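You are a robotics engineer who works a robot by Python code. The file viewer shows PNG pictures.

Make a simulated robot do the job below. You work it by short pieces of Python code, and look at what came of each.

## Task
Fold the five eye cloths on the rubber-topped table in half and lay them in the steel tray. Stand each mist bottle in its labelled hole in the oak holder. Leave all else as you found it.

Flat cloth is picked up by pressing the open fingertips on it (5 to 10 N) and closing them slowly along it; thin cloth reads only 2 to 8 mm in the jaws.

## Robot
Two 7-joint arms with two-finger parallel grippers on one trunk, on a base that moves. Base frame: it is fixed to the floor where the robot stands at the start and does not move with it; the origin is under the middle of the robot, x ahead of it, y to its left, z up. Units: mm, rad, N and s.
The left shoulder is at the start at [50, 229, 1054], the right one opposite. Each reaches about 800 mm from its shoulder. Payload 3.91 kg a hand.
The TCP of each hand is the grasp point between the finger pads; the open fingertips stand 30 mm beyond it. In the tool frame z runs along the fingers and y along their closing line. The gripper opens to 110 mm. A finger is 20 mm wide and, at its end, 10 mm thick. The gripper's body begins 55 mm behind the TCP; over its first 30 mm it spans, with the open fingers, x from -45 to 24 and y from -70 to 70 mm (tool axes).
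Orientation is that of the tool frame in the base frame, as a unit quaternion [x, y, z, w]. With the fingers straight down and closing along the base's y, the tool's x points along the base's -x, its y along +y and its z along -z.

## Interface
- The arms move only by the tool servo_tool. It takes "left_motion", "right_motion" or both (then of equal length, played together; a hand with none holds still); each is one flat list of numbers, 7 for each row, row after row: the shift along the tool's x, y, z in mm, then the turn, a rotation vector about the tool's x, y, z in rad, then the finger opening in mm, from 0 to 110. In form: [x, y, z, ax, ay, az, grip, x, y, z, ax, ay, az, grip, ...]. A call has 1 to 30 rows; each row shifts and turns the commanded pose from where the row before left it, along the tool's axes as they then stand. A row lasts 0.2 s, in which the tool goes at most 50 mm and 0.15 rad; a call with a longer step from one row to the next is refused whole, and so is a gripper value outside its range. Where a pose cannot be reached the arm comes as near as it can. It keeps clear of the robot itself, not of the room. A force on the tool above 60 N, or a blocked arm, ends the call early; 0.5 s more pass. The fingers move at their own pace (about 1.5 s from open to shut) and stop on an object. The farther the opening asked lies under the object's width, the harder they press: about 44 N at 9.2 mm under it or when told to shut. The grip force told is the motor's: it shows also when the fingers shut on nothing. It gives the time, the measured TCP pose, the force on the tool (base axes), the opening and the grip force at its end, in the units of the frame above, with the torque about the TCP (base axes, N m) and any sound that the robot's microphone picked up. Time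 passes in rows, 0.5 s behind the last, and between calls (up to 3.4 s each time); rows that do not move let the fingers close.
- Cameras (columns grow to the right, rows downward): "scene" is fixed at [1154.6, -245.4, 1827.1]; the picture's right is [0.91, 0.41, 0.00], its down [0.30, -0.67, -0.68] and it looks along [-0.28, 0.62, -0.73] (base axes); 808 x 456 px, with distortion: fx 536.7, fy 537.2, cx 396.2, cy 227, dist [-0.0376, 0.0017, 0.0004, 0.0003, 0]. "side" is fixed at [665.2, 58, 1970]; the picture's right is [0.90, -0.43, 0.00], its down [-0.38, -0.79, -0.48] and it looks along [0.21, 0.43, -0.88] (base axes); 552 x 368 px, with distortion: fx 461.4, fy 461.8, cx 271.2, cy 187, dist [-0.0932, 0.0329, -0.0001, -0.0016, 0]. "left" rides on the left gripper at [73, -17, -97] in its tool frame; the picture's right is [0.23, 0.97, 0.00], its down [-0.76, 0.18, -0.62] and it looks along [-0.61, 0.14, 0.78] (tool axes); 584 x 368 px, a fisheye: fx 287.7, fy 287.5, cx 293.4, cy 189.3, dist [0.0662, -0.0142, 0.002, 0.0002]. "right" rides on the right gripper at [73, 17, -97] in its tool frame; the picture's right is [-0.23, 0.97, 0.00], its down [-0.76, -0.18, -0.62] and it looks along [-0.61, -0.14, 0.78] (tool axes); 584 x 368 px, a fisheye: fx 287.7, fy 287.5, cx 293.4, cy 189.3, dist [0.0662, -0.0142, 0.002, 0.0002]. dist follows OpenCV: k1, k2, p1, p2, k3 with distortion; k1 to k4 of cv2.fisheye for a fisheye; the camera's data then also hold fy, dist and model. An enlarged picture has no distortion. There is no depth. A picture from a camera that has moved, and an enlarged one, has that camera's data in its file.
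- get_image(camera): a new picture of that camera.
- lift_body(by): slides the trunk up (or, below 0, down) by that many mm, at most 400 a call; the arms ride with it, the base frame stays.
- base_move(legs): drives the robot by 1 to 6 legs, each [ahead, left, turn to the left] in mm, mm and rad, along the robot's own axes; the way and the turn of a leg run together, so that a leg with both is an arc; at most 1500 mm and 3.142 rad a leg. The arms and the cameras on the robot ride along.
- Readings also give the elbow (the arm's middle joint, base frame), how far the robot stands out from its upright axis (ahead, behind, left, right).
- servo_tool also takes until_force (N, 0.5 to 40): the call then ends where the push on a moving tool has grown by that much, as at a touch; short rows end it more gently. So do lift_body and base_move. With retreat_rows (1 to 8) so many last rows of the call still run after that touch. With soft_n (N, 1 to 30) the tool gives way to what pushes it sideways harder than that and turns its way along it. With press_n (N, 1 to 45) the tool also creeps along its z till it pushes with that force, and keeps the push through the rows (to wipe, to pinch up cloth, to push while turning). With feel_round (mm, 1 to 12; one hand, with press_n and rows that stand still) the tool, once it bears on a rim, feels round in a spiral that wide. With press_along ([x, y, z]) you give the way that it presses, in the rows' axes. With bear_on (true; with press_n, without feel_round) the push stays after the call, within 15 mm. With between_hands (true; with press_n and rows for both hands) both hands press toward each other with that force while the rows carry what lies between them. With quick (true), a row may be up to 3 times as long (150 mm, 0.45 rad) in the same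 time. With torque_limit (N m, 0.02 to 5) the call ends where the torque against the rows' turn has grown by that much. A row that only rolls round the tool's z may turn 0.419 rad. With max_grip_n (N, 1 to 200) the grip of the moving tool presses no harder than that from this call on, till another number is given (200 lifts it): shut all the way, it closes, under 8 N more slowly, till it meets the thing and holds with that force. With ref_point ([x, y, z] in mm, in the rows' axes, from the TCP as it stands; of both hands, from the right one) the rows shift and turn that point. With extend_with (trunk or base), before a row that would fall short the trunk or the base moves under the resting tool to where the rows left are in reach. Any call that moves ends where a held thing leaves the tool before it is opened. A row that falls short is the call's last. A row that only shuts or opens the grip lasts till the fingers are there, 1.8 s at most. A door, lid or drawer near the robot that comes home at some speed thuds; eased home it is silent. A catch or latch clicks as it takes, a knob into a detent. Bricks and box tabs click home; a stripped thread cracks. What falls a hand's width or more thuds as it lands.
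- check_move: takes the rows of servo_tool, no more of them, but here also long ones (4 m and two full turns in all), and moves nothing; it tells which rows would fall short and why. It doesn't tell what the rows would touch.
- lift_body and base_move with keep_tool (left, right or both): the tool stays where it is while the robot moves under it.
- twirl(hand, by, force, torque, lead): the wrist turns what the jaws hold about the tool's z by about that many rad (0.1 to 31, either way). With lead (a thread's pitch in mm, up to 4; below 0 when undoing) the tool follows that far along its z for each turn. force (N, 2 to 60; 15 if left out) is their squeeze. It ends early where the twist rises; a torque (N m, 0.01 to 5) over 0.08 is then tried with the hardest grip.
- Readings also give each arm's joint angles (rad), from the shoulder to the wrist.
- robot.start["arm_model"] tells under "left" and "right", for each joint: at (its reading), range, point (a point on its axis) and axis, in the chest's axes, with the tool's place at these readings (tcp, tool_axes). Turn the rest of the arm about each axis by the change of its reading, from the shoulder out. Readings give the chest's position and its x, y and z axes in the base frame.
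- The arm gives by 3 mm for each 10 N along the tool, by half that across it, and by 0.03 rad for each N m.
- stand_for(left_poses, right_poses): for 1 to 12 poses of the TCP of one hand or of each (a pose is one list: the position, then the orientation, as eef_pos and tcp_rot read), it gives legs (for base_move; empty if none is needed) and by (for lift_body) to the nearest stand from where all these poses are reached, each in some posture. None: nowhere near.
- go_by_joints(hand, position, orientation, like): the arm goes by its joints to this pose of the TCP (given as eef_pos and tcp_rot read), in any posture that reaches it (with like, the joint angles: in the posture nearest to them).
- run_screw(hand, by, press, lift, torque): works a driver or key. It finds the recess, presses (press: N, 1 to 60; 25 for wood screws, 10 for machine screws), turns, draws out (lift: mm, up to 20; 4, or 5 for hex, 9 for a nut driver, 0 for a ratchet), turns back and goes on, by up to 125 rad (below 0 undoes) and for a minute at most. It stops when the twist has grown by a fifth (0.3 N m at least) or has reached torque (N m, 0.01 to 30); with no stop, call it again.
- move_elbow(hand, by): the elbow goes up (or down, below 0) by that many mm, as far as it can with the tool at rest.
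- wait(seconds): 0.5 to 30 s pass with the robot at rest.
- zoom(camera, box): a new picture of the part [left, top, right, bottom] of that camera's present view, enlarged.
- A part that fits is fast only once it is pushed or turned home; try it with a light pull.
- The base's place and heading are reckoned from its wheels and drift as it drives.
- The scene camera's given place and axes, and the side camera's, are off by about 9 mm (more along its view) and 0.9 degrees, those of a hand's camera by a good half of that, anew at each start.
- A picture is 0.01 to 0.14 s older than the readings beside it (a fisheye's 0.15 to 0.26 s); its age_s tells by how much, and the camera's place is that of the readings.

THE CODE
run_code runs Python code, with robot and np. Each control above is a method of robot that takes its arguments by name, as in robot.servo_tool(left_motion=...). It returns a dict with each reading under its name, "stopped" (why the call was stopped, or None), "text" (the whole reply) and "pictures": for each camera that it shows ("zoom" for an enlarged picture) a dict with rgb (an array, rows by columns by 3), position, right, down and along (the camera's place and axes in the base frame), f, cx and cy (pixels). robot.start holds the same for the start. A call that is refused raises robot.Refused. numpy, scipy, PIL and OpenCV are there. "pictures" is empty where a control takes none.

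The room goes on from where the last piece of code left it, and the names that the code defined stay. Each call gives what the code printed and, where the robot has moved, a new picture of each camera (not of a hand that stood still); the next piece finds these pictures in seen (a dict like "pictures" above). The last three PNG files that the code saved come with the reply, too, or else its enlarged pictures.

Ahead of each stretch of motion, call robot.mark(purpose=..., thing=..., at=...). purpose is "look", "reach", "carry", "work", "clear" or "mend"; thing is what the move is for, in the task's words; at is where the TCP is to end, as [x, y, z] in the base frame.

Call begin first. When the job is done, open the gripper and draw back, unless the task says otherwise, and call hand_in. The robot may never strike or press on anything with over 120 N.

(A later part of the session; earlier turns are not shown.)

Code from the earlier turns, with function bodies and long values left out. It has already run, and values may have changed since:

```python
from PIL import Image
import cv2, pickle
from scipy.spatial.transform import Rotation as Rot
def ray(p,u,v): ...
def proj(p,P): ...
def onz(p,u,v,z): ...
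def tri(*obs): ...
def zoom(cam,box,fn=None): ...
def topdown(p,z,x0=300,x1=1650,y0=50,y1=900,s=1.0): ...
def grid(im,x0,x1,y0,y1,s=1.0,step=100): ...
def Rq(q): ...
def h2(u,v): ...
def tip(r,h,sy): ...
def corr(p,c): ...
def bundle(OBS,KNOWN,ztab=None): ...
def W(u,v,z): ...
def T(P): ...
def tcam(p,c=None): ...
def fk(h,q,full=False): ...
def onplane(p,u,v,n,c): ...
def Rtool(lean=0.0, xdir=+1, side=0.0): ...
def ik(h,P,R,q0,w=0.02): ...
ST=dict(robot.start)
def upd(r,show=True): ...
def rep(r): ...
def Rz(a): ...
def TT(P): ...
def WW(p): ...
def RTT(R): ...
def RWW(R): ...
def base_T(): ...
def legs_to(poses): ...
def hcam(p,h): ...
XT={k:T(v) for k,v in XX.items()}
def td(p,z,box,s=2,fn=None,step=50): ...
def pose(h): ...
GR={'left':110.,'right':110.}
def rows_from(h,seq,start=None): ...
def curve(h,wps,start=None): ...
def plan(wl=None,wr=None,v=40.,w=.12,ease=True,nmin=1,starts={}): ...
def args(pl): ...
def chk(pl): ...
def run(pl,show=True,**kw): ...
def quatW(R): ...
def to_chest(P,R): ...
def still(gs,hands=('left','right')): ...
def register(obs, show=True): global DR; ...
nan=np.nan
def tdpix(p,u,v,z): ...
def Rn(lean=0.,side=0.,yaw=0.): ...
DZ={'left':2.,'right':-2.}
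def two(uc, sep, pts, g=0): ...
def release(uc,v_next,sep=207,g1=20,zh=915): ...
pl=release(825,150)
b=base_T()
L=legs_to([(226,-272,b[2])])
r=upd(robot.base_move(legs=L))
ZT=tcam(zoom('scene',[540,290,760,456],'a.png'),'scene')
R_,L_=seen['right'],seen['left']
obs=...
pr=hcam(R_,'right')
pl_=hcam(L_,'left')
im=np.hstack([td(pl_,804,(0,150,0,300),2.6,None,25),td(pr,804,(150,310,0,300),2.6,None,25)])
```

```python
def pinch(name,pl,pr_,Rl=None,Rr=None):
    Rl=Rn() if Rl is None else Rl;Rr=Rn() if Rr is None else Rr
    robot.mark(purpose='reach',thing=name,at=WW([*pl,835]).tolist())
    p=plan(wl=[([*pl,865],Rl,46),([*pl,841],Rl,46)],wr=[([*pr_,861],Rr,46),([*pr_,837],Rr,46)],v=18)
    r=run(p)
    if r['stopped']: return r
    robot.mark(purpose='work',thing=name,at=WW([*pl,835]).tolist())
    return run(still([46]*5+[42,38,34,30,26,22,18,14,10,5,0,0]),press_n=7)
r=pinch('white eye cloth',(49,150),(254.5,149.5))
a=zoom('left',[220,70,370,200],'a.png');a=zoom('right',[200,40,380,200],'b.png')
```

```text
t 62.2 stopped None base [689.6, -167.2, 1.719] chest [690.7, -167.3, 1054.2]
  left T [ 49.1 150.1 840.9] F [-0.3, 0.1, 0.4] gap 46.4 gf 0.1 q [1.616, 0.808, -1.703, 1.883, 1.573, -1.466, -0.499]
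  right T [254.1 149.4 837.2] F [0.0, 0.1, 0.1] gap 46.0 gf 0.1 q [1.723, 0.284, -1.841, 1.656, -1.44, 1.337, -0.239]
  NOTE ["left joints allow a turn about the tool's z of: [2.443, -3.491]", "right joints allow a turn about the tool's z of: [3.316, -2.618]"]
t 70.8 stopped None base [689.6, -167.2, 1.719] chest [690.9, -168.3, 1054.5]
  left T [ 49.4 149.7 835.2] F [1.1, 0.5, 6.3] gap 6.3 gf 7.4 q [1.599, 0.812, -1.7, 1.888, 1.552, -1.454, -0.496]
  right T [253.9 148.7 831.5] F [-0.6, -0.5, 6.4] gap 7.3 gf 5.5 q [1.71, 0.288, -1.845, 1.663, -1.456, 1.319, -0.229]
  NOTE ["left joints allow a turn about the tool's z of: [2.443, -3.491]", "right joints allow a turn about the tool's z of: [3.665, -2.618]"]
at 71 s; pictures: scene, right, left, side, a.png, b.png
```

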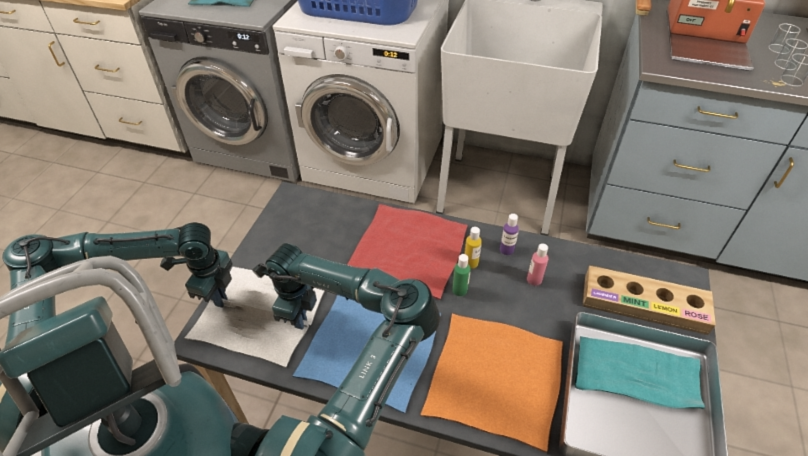

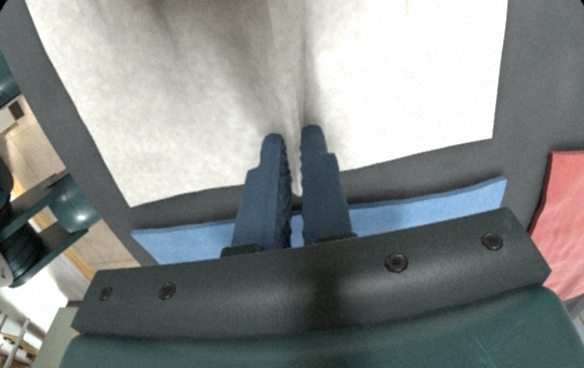

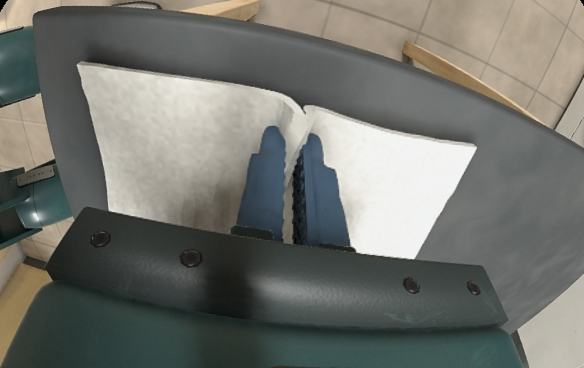

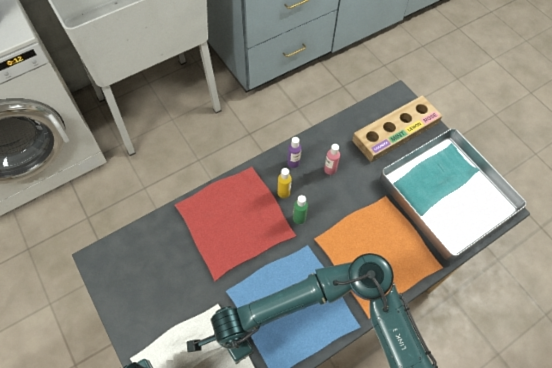

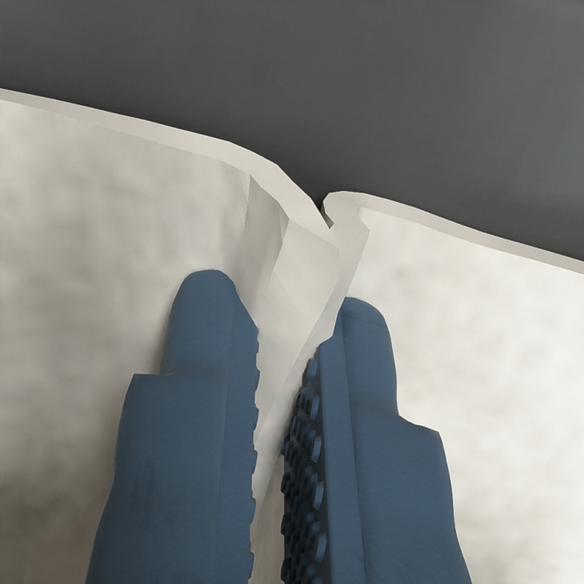

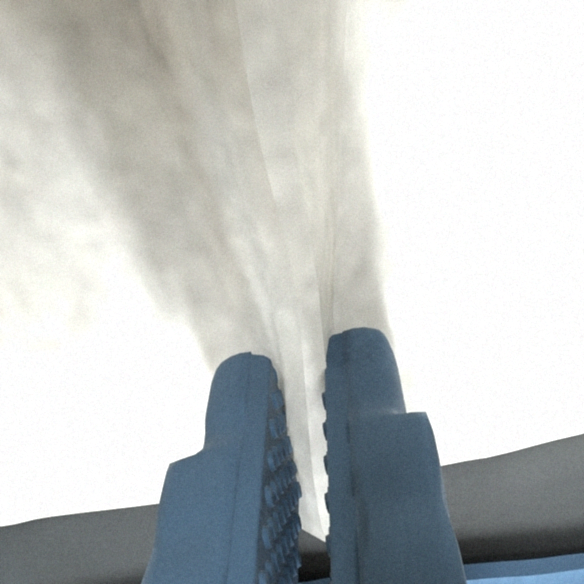

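```python
def halves(uvL,uvR):
    for h,uvs in(('left',uvL),('right',uvR)):
        p=hcam(seen[h],h);print(h,[onz(p,*uv,804)[:2]-pose(h)[0][:2] for uv in uvs])
halves([(77,65),(477,146)],[(131,207),(493,137)])
def lift(name,du,v,zt=992,vv=22):
    (Pl,Rl),(Pr,Rr)=pose('left'),pose('right');c=(Pl+Pr)/2;sep=np.linalg.norm((Pl-Pr)[:2])
    wl=[(np.r_[Pl[:2],900],Rl,0),(np.r_[Pl[:2]+[du*.08,(v-Pl[1])*.08],975],None,0),([c[0]+du-sep/2,v,zt+30+DZ['left']],Rn(),0)]
    wr=[(np.r_[Pr[:2],896],Rr,0),(np.r_[Pr[:2]+[du*.08,(v-Pr[1])*.08],971],None,0),([c[0]+du+sep/2,v,zt+30+DZ['right']],Rn(),0)]
    robot.mark(purpose='work',thing=name,at=WW(wl[-1][0]).tolist())
    run(plan(wl,wr,v=vv));return sep
SEP=lift('white eye cloth',140,215);print(SEP)
a=zoom('scene',[200,180,400,340],'a.png')
```

```text
left [array([ -25.6, -112.9]), array([-27.4, 106.5])]
right [array([  17.6, -109.1]), array([ 17., 110.])]
t 74.3 stopped None base [689.5, -167.2, 1.719] chest [690.6, -167.6, 1054.0]
  left T [ 189.5  216.5 1019.6] F [0.5, 0.0, -0.1] gap 6.1 gf 6.2 q [1.873, 0.257, -1.529, 1.269, 1.822, -1.775, -0.529]
  right T [ 392.8  216.2 1017.4] F [-0.2, 0.0, -0.3] gap 4.2 gf 43.7 q [1.965, 0.553, -1.676, 1.443, -1.257, 1.724, -0.675]
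  NOTE ["left joints allow a turn about the tool's z of: [2.443, -3.665]", "right joints allow a turn about the tool's z of: [4.014, -2.269]"]
204.49572122663096
at 74 s; pictures: scene, right, left, side, a.png
```

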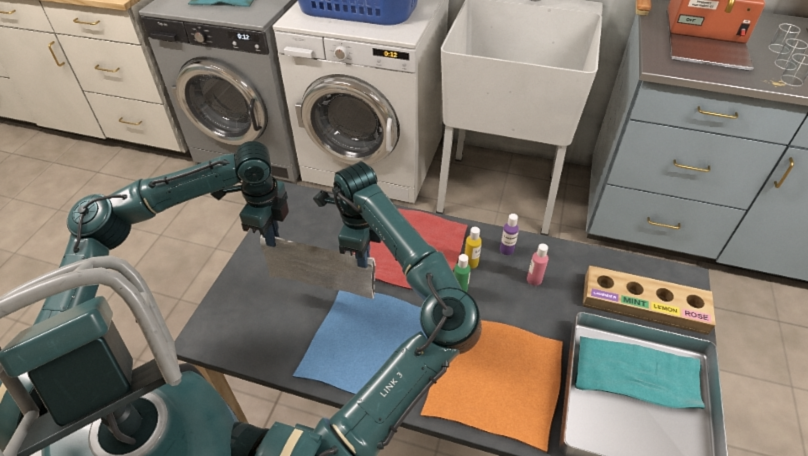

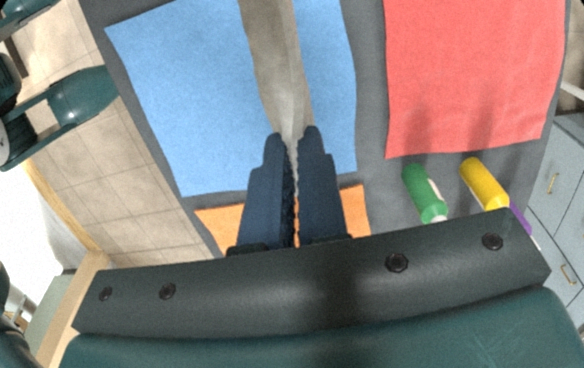

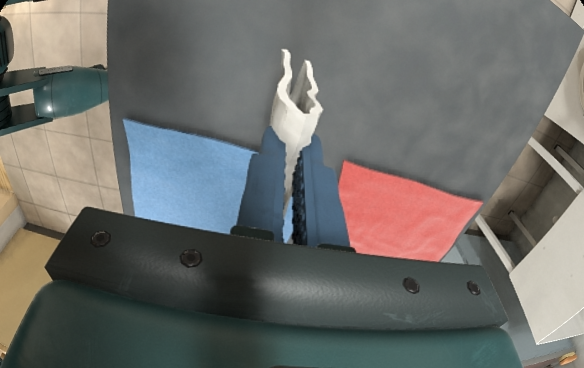

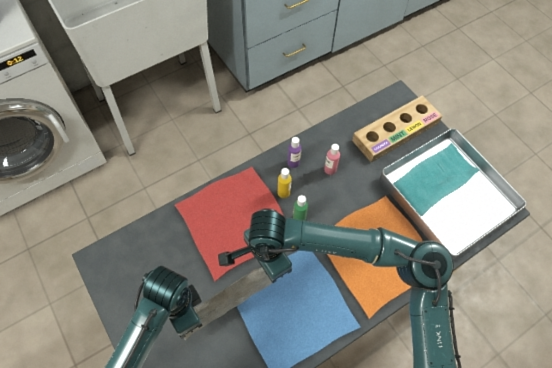

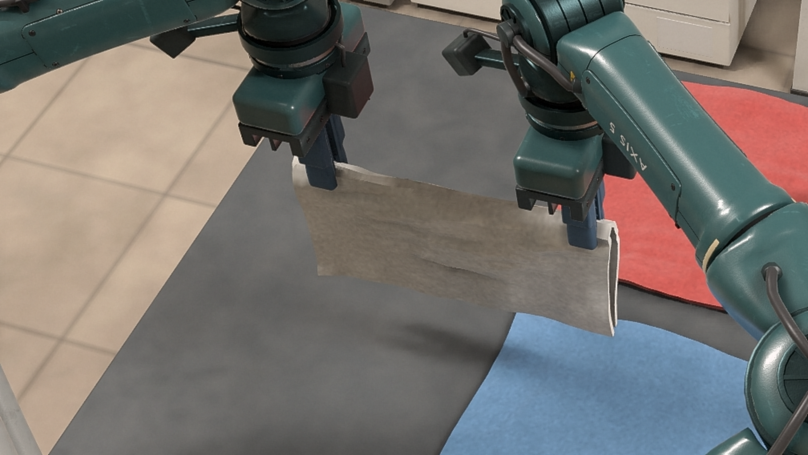

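```python
L=legs_to([(920,-262,np.pi/2)]);print(L)
robot.mark(purpose='carry',thing='white eye cloth',at=WW([883,185,850]).tolist())
r=upd(robot.base_move(legs=L));print(base_T(),r['stands out'])
R_,L_=seen['right'],seen['left'];pr=hcam(R_,'right');pl_=hcam(L_,'left')
td(pr,844,(900,1200,-20,520),1.6,'a.png');td(pl_,844,(750,1050,-20,520),1.6,'b.png')
```

```text
[[23.980542312242477, -685.0015301759273, -0.0035857726737493767]]
t 80.7 stopped None base [1350.9, -51.8, 1.722] chest [1348.9, -53.3, 1054.2]
  left T [ 857.2  234.6 1019.3] F [0.0, -0.1, -0.2] gap 6.1 gf 7.2 q [1.873, 0.257, -1.529, 1.269, 1.82, -1.775, -0.529]
  right T [1060.2  234.2 1017.4] F [-0.3, 0.0, -0.1] gap 4.2 gf 44.3 q [1.965, 0.552, -1.676, 1.443, -1.255, 1.724, -0.674]
[ 906.2 -268.3    1.6] [560.0, 300.0, 350.0, 440.0]
at 81 s; pictures: scene, right, left, side, a.png, b.png
```

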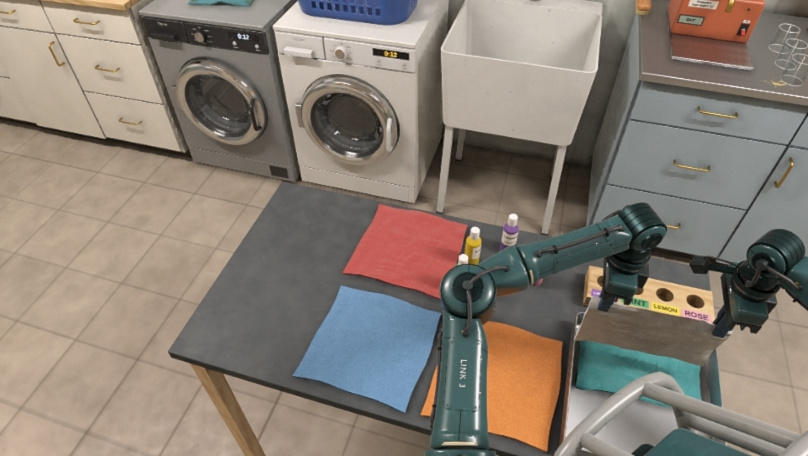

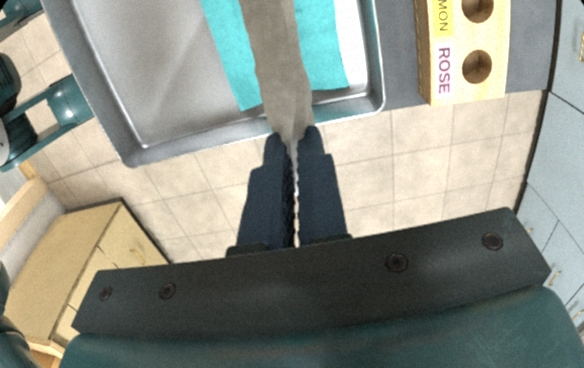

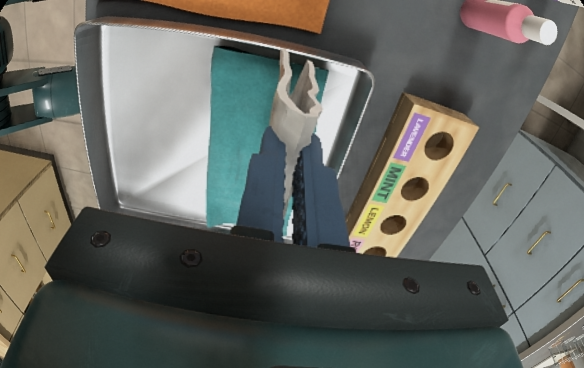

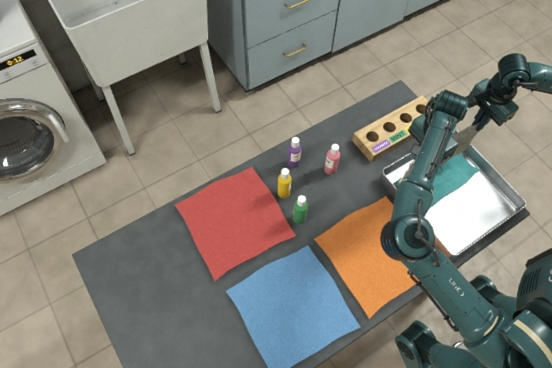

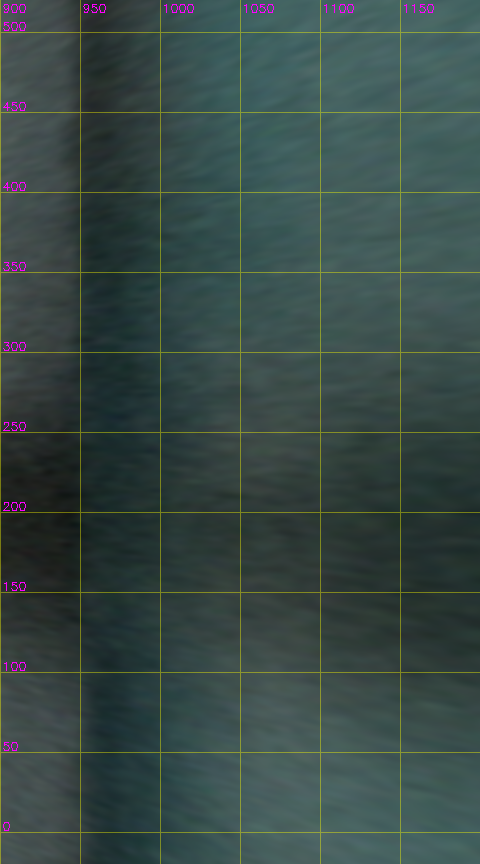

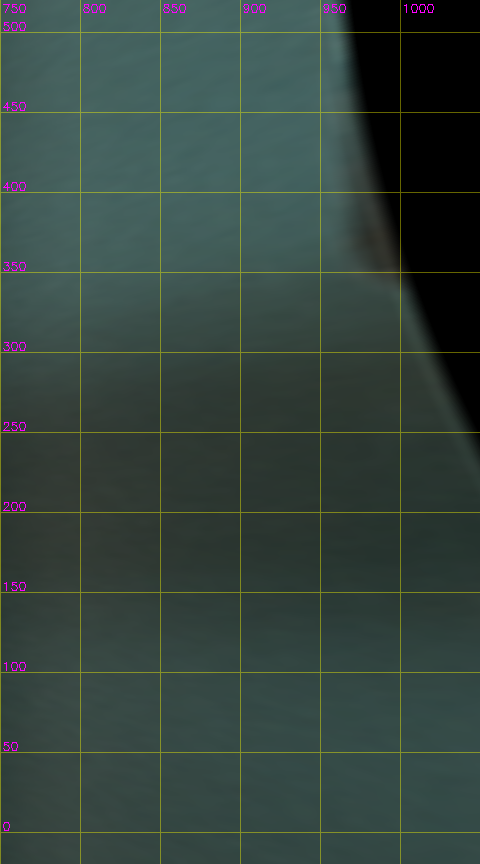

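```python
R_,L_=seen['right'],seen['left']
obs=[('right',R_,(477,67),XT['hole_rose']),('left',L_,(439,145),XT['hole_lav']),('left',L_,(415,188),XT['hole_mint']),('left',L_,(321,33),XT['or_b'])]
obs+=[('right',R_,(78,86),[nan,21,844]),('right',R_,(200,151),[1131,nan,844]),('right',R_,(350,116),[1131,nan,844]),('right',R_,(381,60),[nan,331,844]),
('left',L_,(80,120),[nan,22,844]),('left',L_,(160,19),[845,nan,844]),('left',L_,(330,54),[846.5,nan,844]),('left',L_,(358,140),[nan,333,844])]
register(obs)
def traytd():
    pr=hcam(seen['right'],'right');pl_=hcam(seen['left'],'left')
    ims=[]
    for p,box in((pl_,(780,1050,-20,500)),(pr,(950,1180,-20,500))):
        im=td(p,844,box,1.7);s=1.7
        q=np.array([[846.5,333],[1131,330.5],[1131,21],[845,22.5]]);q=np.c_[(q[:,0]-box[0])*s,(box[3]-q[:,1])*s].round().astype(np.int32)
        cv2.polylines(im,[q],True,(255,0,0),1);ims.append(im)
    Image.fromarray(np.hstack(ims)).save('a.png')
traytd()
for h in('left','right'): print(pose(h)[0])
```

```text
DR [27.5  4.8] -0.5636384098804722 res [-0.9  0.  -0.3 -0.3  0.2  0.6  2.5  0.6 -2.6  6.   1.4  0.8 -7.6 -5.1 -5.1  4.3] base [ 920.5 -255.1] 90.89969391164729
[ 867.   247.4 1019.3]
[1069.9  248.9 1017.4]
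at 81 s; pictures: a.png
```

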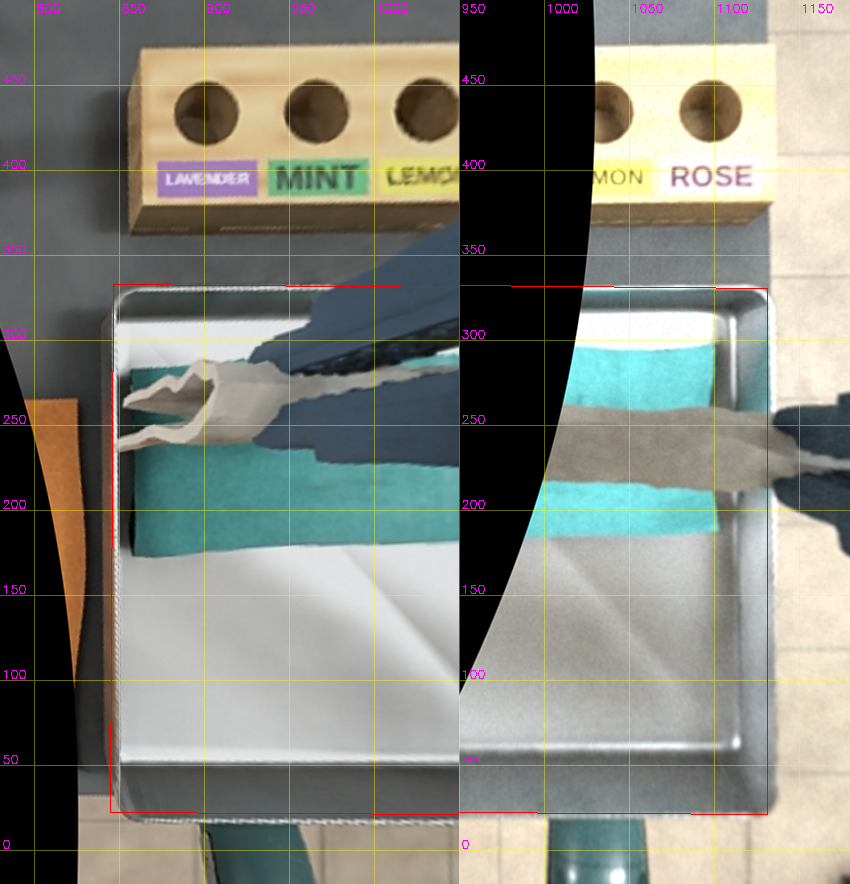

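```python
def lay(name,uc,sep,v0,v1,h0,pre=()):
    sg=1 if v0>v1 else -1   # +1: toward the robot
    f=lambda a:v0+(v1-v0)*a
    pts_=list(pre)+[(0,v0,h0+150,0),(0,v0,h0+127,0),(0,f(.05),h0+113,.03*sg),(0,f(.28),h0+89,.12*sg),(0,f(.57),h0+57,.25*sg),(0,f(.84),h0+29,.39*sg),(0,v1,h0+13,.47*sg)]
    wl,wr=two(uc,sep,pts_);pl=plan(wl,wr,v=14);print(len(pl['left']));c=chk(pl)
    if not c.get('every row is in reach'): return None
    robot.mark(purpose='carry',thing=name,at=WW(wl[-1][0]).tolist())
    return run(pl)
r=lay('white eye cloth',992,SEP,306,185,810,pre=[(-4,295,982,0)])
a=zoom('scene',[540,290,760,430],'a.png');a=zoom('side',[370,110,530,240],'b.png')
```

```text
21
CHECK every row is in reach
at 82 s; pictures: scene, side, a.png, b.png
```

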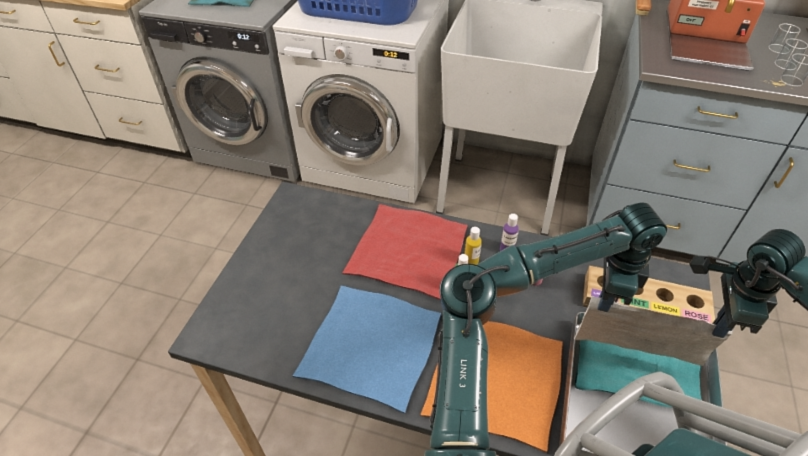

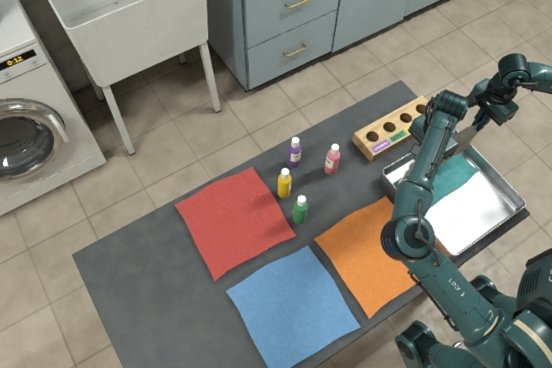

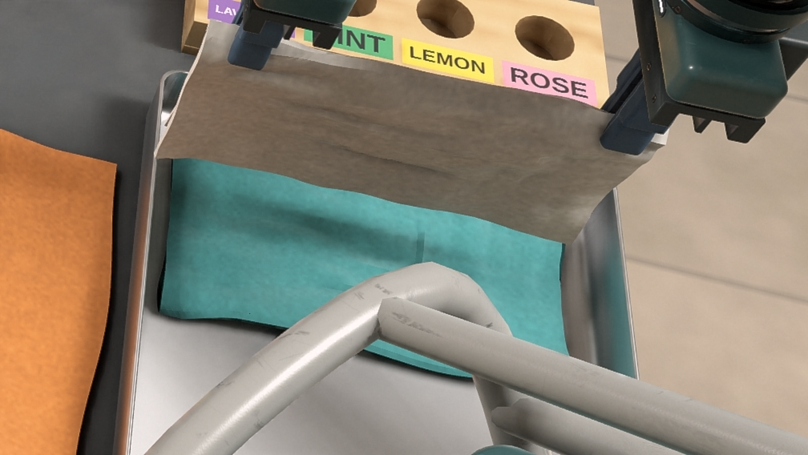

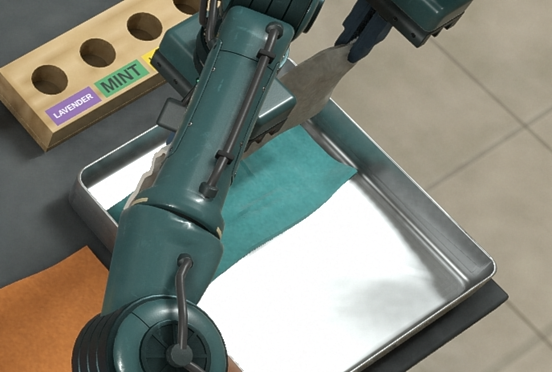

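```python
def okc(pl): return chk(pl)['text'].strip().startswith('every row is in reach')
def lay(name,uc,sep,v0,v1,h0,pre=()):
    sg=1 if v0>v1 else -1   # +1: toward the robot
    f=lambda a:v0+(v1-v0)*a
    pts_=list(pre)+[(0,v0,h0+150,0),(0,v0,h0+127,0),(0,f(.05),h0+113,.03*sg),(0,f(.28),h0+89,.12*sg),(0,f(.57),h0+57,.25*sg),(0,f(.84),h0+29,.39*sg),(0,v1,h0+13,.47*sg)]
    wl,wr=two(uc,sep,pts_);pl=plan(wl,wr,v=14);print(len(pl['left']))
    if not okc(pl): return None
    robot.mark(purpose='carry',thing=name,at=WW(wl[-1][0]).tolist())
    return run(pl)
r=lay('white eye cloth',992,SEP,306,185,810,pre=[(-4,295,982,0)])
a=zoom('scene',[540,290,760,430],'a.png');a=zoom('side',[370,110,530,240],'b.png')
```

```text
21
CHECK every row is in reach
t 86.1 stopped None base [1351.0, -51.8, 1.722] chest [1349.1, -53.3, 1054.0]
  left T [889.6 171.3 851.8] F [0.0, 0.8, 0.1] gap 5.9 gf 5.5 q [1.695, 0.356, -1.805, 2.025, 1.115, -1.405, 0.168]
  right T [1094.2  171.6  847.9] F [0.1, 0.2, 0.3] gap 4.2 gf 44.0 q [1.737, 0.904, -1.895, 2.264, -2.098, 1.283, -0.096]
  NOTE ["left joints allow a turn about the tool's z of: [3.316, -3.316]", "right joints allow a turn about the tool's z of: [3.316, -3.142]"]
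at 86 s; pictures: scene, right, left, side, a.png, b.png
```

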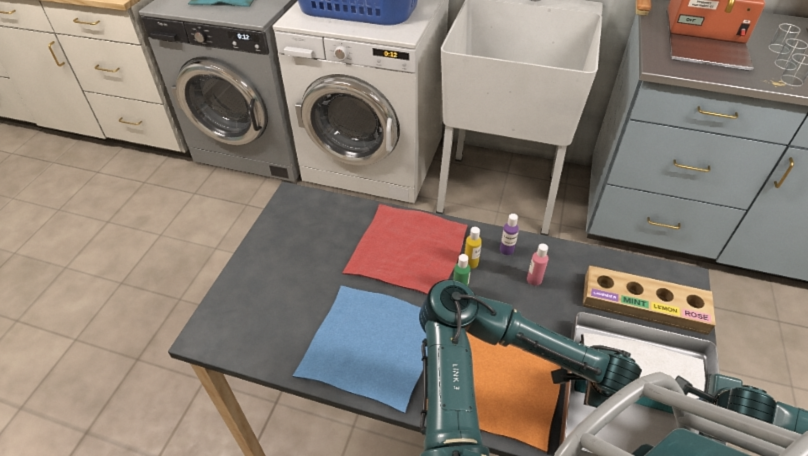

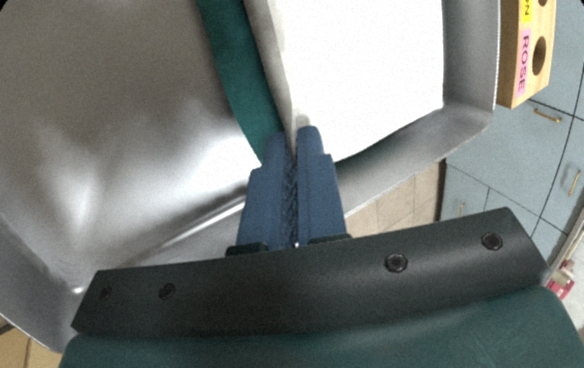

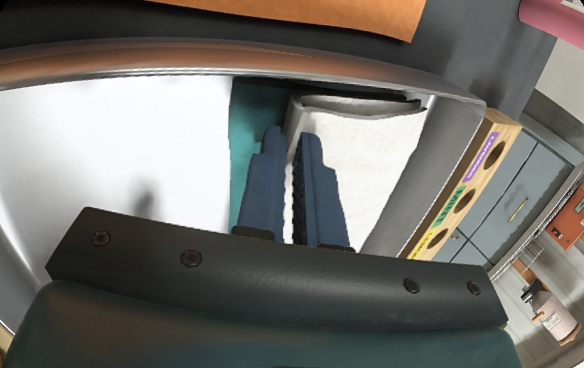

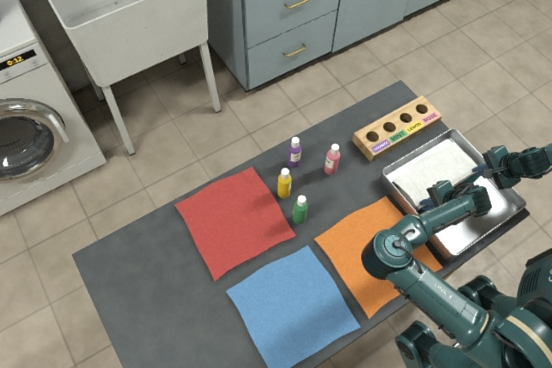

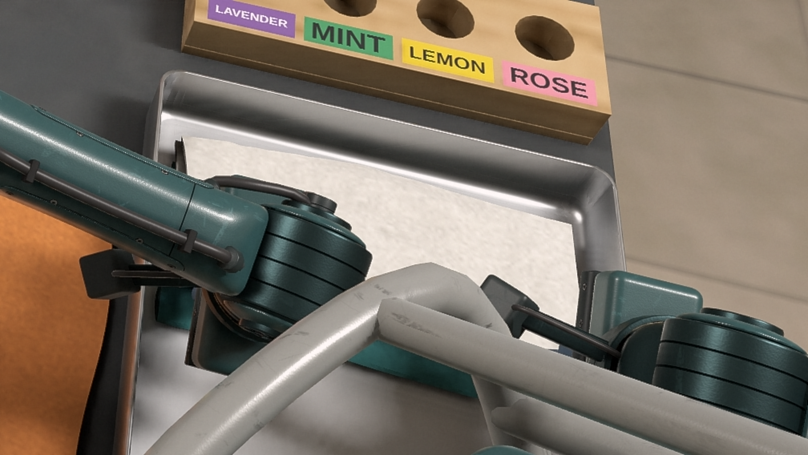

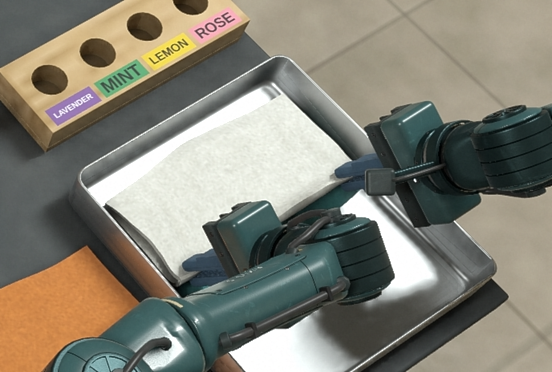

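```python
b=base_T()
pl=release(b[0]-90,160);chk(pl)
robot.mark(purpose='clear',thing='white eye cloth',at=WW([b[0]-194,160,917]).tolist())
r=run(pl)
a=zoom('scene',[540,290,760,430],'a.png');a=zoom('side',[370,110,530,240],'b.png')
```

```text
CHECK every row is in reach
t 89.4 stopped None base [1351.0, -51.8, 1.722] chest [1349.3, -53.1, 1054.2]
  left T [727.8 161.1 916.8] F [0.1, 0.1, 0.3] gap 46.2 gf 0.1 q [1.763, 0.836, -1.632, 1.946, 1.723, -1.602, -0.473]
  right T [933.9 160.1 912.1] F [0.2, 0.0, 0.0] gap 46.2 gf 0.2 q [1.824, 0.326, -1.712, 1.74, -1.346, 1.475, -0.175]
  NOTE ["left joints allow a turn about the tool's z of: [2.443, -3.491]", "right joints allow a turn about the tool's z of: [3.665, -2.793]"]
at 89 s; pictures: scene, right, left, side, a.png, b.png
```

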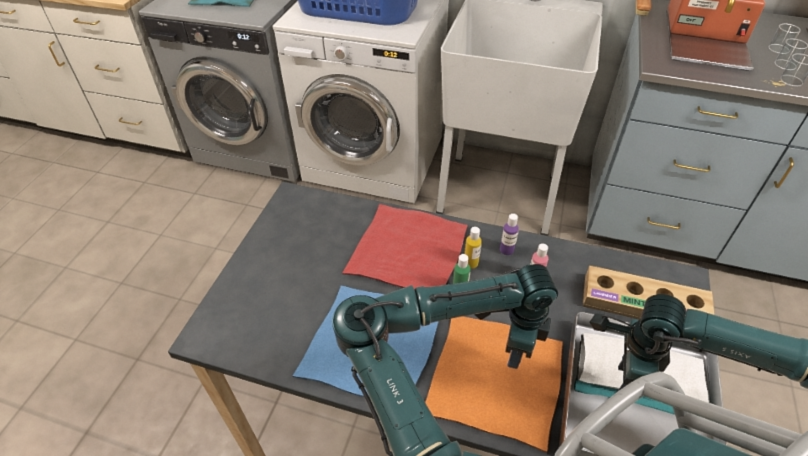

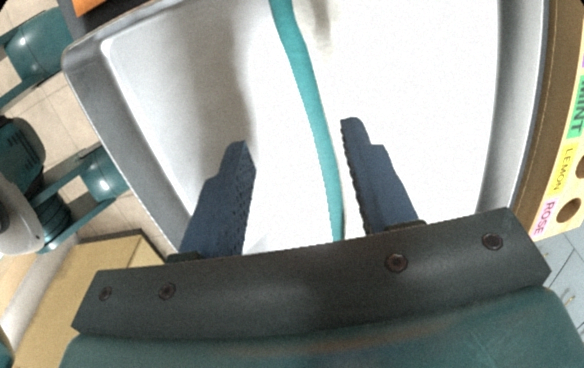

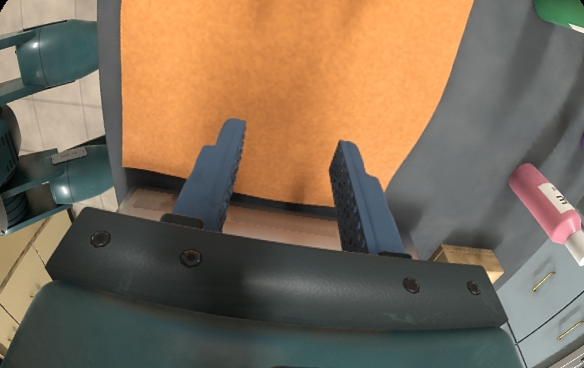

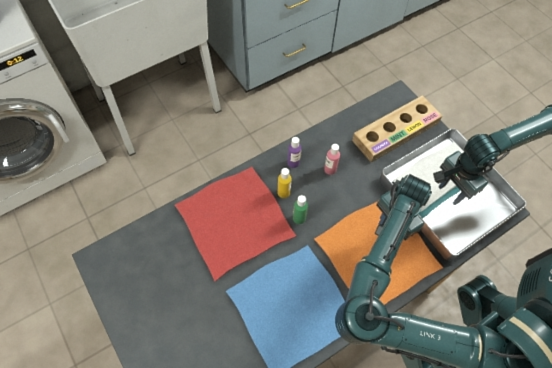

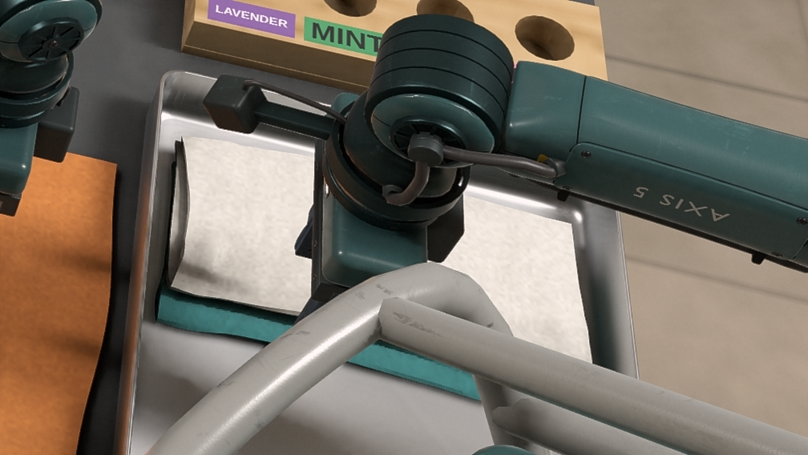

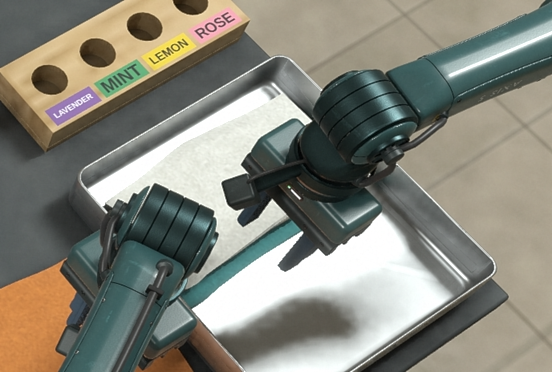

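```python
L=legs_to([(512,-268,np.pi/2)]);print(L)
robot.mark(purpose='reach',thing='blue eye cloth',at=WW([321,150,835]).tolist())
r=upd(robot.base_move(legs=L));print(base_T(),r['stands out'])
ZT=tcam(zoom('scene',[540,290,760,456],'a.png'),'scene');ZU=tcam(zoom('side',[370,110,530,270],'b.png'),'side')
td(ZT,812,(820,1160,0,360),2.2,'c.png',25)
```

```text
[[-9.723700717776572, 408.69446640015343, -0.01570262101839215]]
t 93.3 stopped None base [946.6, -116.8, 1.692] chest [949.7, -115.3, 1054.1]
  left T [333.9 158.  917.1] F [-0.1, -0.1, 0.0] gap 46.2 gf 0.0 q [1.763, 0.838, -1.632, 1.948, 1.723, -1.602, -0.473]
  right T [540.7 151.9 912. ] F [-0.2, -0.3, 0.1] gap 46.2 gf 0.0 q [1.824, 0.328, -1.712, 1.74, -1.347, 1.475, -0.175]
[ 511.1 -264.8    1.6] [480.0, 300.0, 510.0, 370.0]
at 93 s; pictures: scene, right, left, side, a.png, b.png, c.png
```

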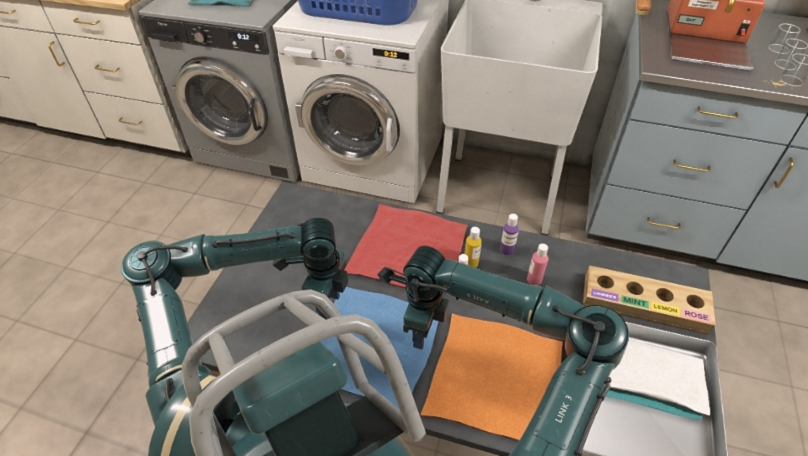

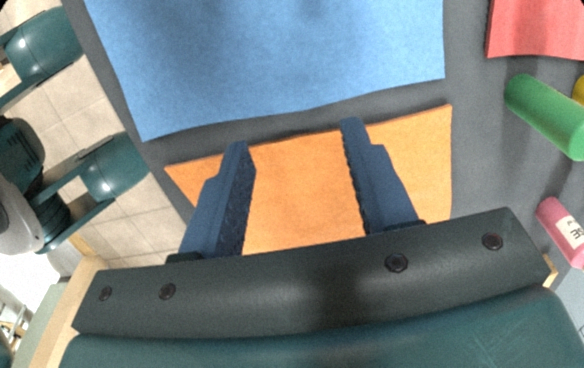

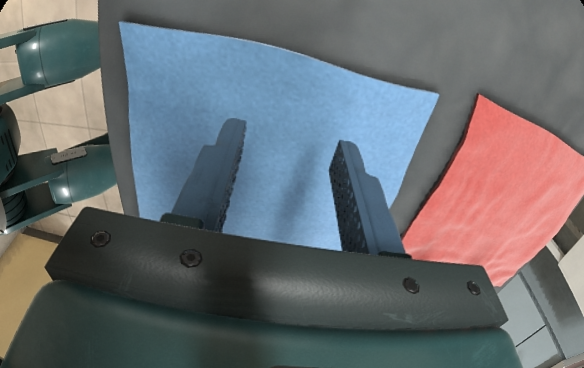

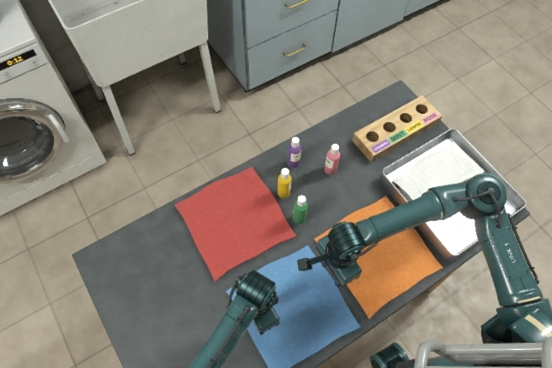

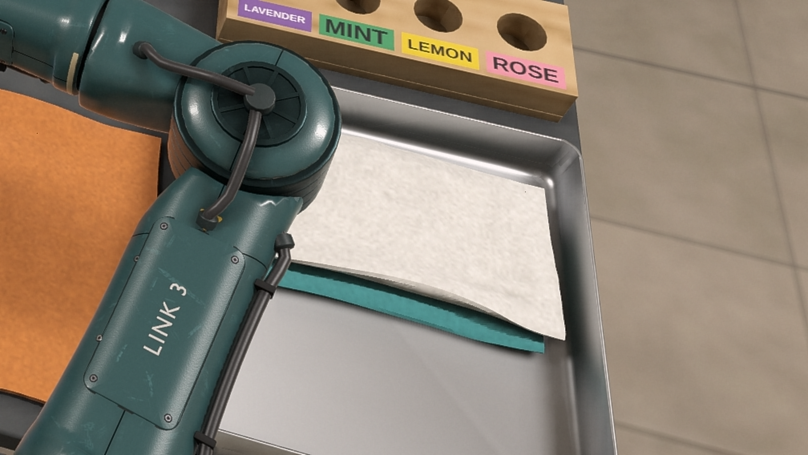

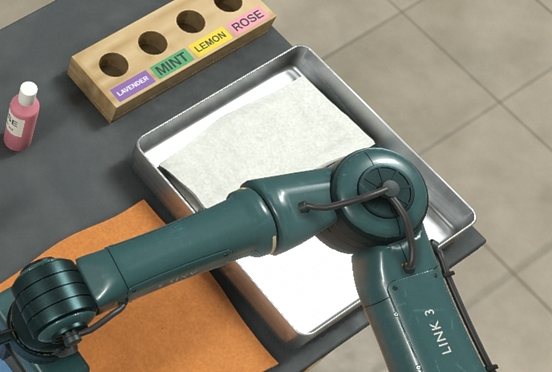

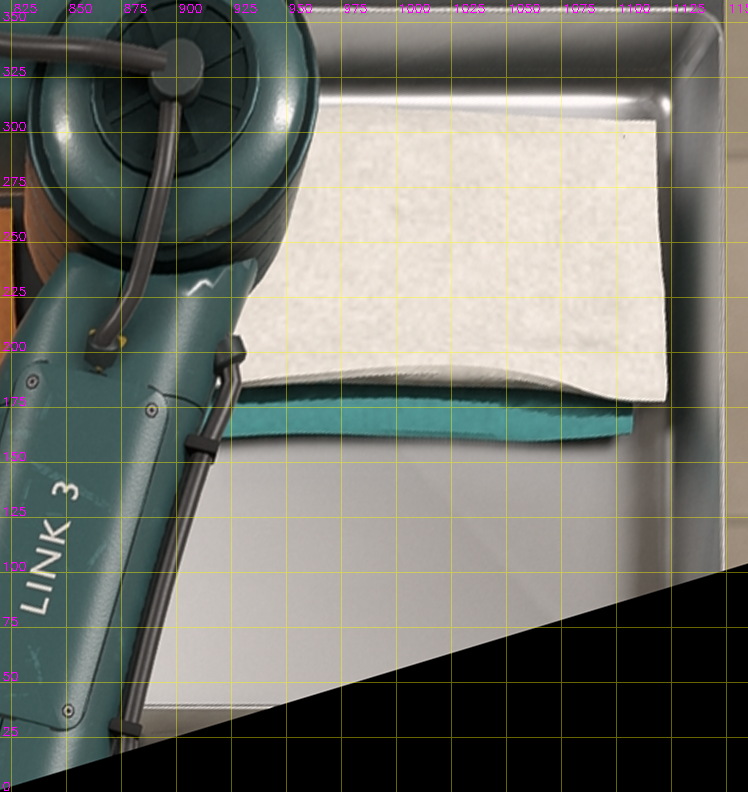

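```python
R_,L_=seen['right'],seen['left']
obs=[('right',R_,(142,141),XT['bl_c']),('right',R_,(445,78),XT['bl_b']),('right',R_,(164,166),XT['or_d']),('right',R_,(452,105),XT['or_a']),('right',R_,(488,57),XT['red_c']),('left',L_,(119,22),XT['bl_d']),('left',L_,(439,94),XT['bl_a']),('left',L_,(479,94),XT['red_d'])]
register(obs)
pr=hcam(R_,'right');pl_=hcam(L_,'left')
im=np.hstack([td(pl_,804,(275,425,0,300),2.6,None,25),td(pr,804,(425,585,0,300),2.6,None,25)]);Image.fromarray(im).save('c.png')
for h in('left','right'): print(pose(h)[0])
for (h,p,uv,X) in obs: print(h,onz(hcam(p,h),*uv,804))
```

```text
DR [24.1  8.6] -1.1444643852124752 res [-0.1 -2.3  1.2 -0.8 -0.8  0.5 -0.5  1.4  0.9  0.3  1.1  0.2 -1.2  1.1 -0.5 -1. ] base [ 504.9 -265.9] 88.59999455092282
[332.  158.7 917.1]
[538.7 150.5 912. ]
right [542.1  14.9 804. ]
right [554.2 267.6 804. ]
right [571.6  21.6 804. ]
right [578.4 273.7 804. ]
right [542.2 306.5 804. ]
left [293.9  23.7 804. ]
left [303.8 276.7 804. ]
left [292.2 313.3 804. ]
at 93 s; pictures: c.png
```

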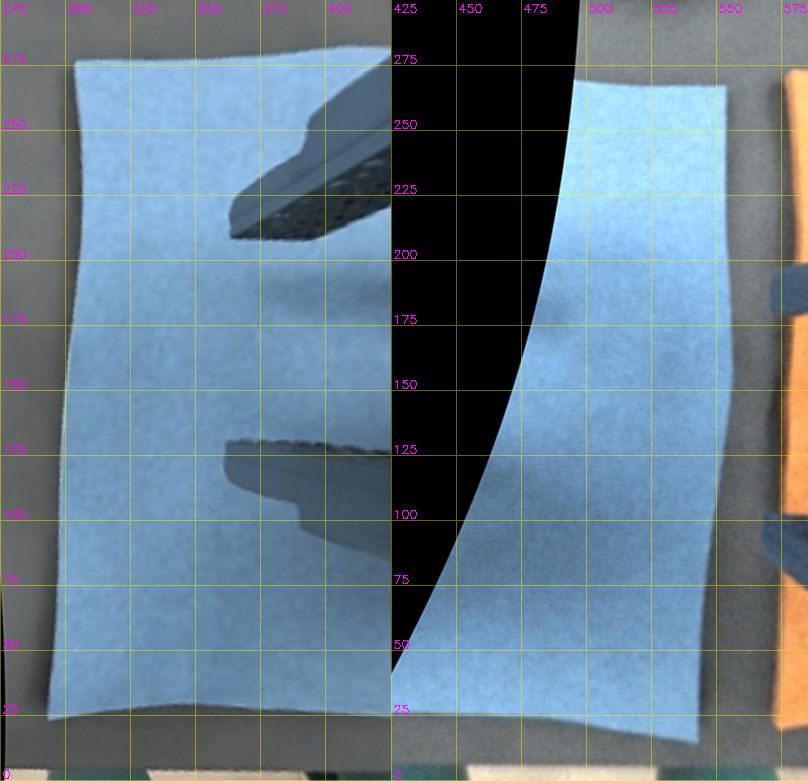

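```python
r=pinch('blue eye cloth',(324,150),(530.5,141),Rn(yaw=-.04),Rn(yaw=-.04))
a=zoom('left',[220,70,370,200],'a.png');a=zoom('right',[200,40,380,200],'b.png')
def reach_test(b,items,cz=1054):
    for name,wl,wr in items:
        out=[]
        for h,w in(('left',wl),('right',wr)):
            if w is None: continue
            P,R=w[0],w[1];q,e,m=ik(h,Rz(-b[2])@(np.array(P)-np.r_[b[:2],cz]),Rz(-b[2])@R,np.array(ST[h+'_joint angles']))
            out.append((np.round(q,2).tolist(),round(float(e),1),round(float(m),2)))
        print(name,out)
wl,wr=two(990,206,[(0,45,950,0),(0,100,860,-.25),(0,155,816,-.47)])
reach_test(np.array([935,-285,np.pi/2]),[(i,a,b) for i,(a,b) in enumerate(zip(wl,wr))])
```

```text
t 94.9 stopped None base [946.9, -116.8, 1.692] chest [950.8, -115.5, 1054.2]
  left T [324.4 150.3 841.2] F [-0.2, 0.0, 0.0] gap 46.2 gf 0.0 q [1.614, 0.878, -1.7, 1.998, 1.559, -1.475, -0.466]
  right T [531.  140.6 836.9] F [0.1, -0.2, 0.3] gap 46.2 gf 0.1 q [1.702, 0.295, -1.803, 1.77, -1.487, 1.358, -0.11]
  NOTE ["left joints allow a turn about the tool's z of: [2.443, -3.316]", "right joints allow a turn about the tool's z of: [3.142, -2.793]"]
t 105.7 stopped None base [946.9, -116.8, 1.692] chest [951.0, -116.4, 1054.3]
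  left T [325.  149.5 835.3] F [-0.3, -1.6, 7.1] gap 6.3 gf 7.7 q [1.599, 0.876, -1.703, 2.002, 1.538, -1.464, -0.461]
  right T [530.7 140.6 831.5] F [-0.7, -0.6, 6.3] gap 6.1 gf 8.4 q [1.686, 0.295, -1.806, 1.761, -1.496, 1.351, -0.106]
  NOTE ["left joints allow a turn about the tool's z of: [2.443, -3.491]", "right joints allow a turn about the tool's z of: [3.142, -2.793]"]
0 [([2.04, 0.46, -1.64, 2.04, 2.01, -1.51, -0.02], 0.0, 0.47), ([2.1, 0.84, -1.73, 2.21, -1.15, 1.56, -0.23], 0.0, 0.31)]
1 [([1.75, 0.4, -1.72, 1.71, 1.96, -1.54, -0.29], 0.0, 0.47), ([1.83, 0.71, -1.84, 1.86, -1.19, 1.54, -0.48], 0.0, 0.47)]
2 [([1.59, 0.24, -1.74, 1.22, 2.04, -1.69, -0.6], 0.0, 0.32), ([1.7, 0.5, -1.92, 1.38, -1.06, 1.64, -0.77], 0.0, 0.37)]
at 106 s; pictures: scene, right, left, side, a.png, b.png
```

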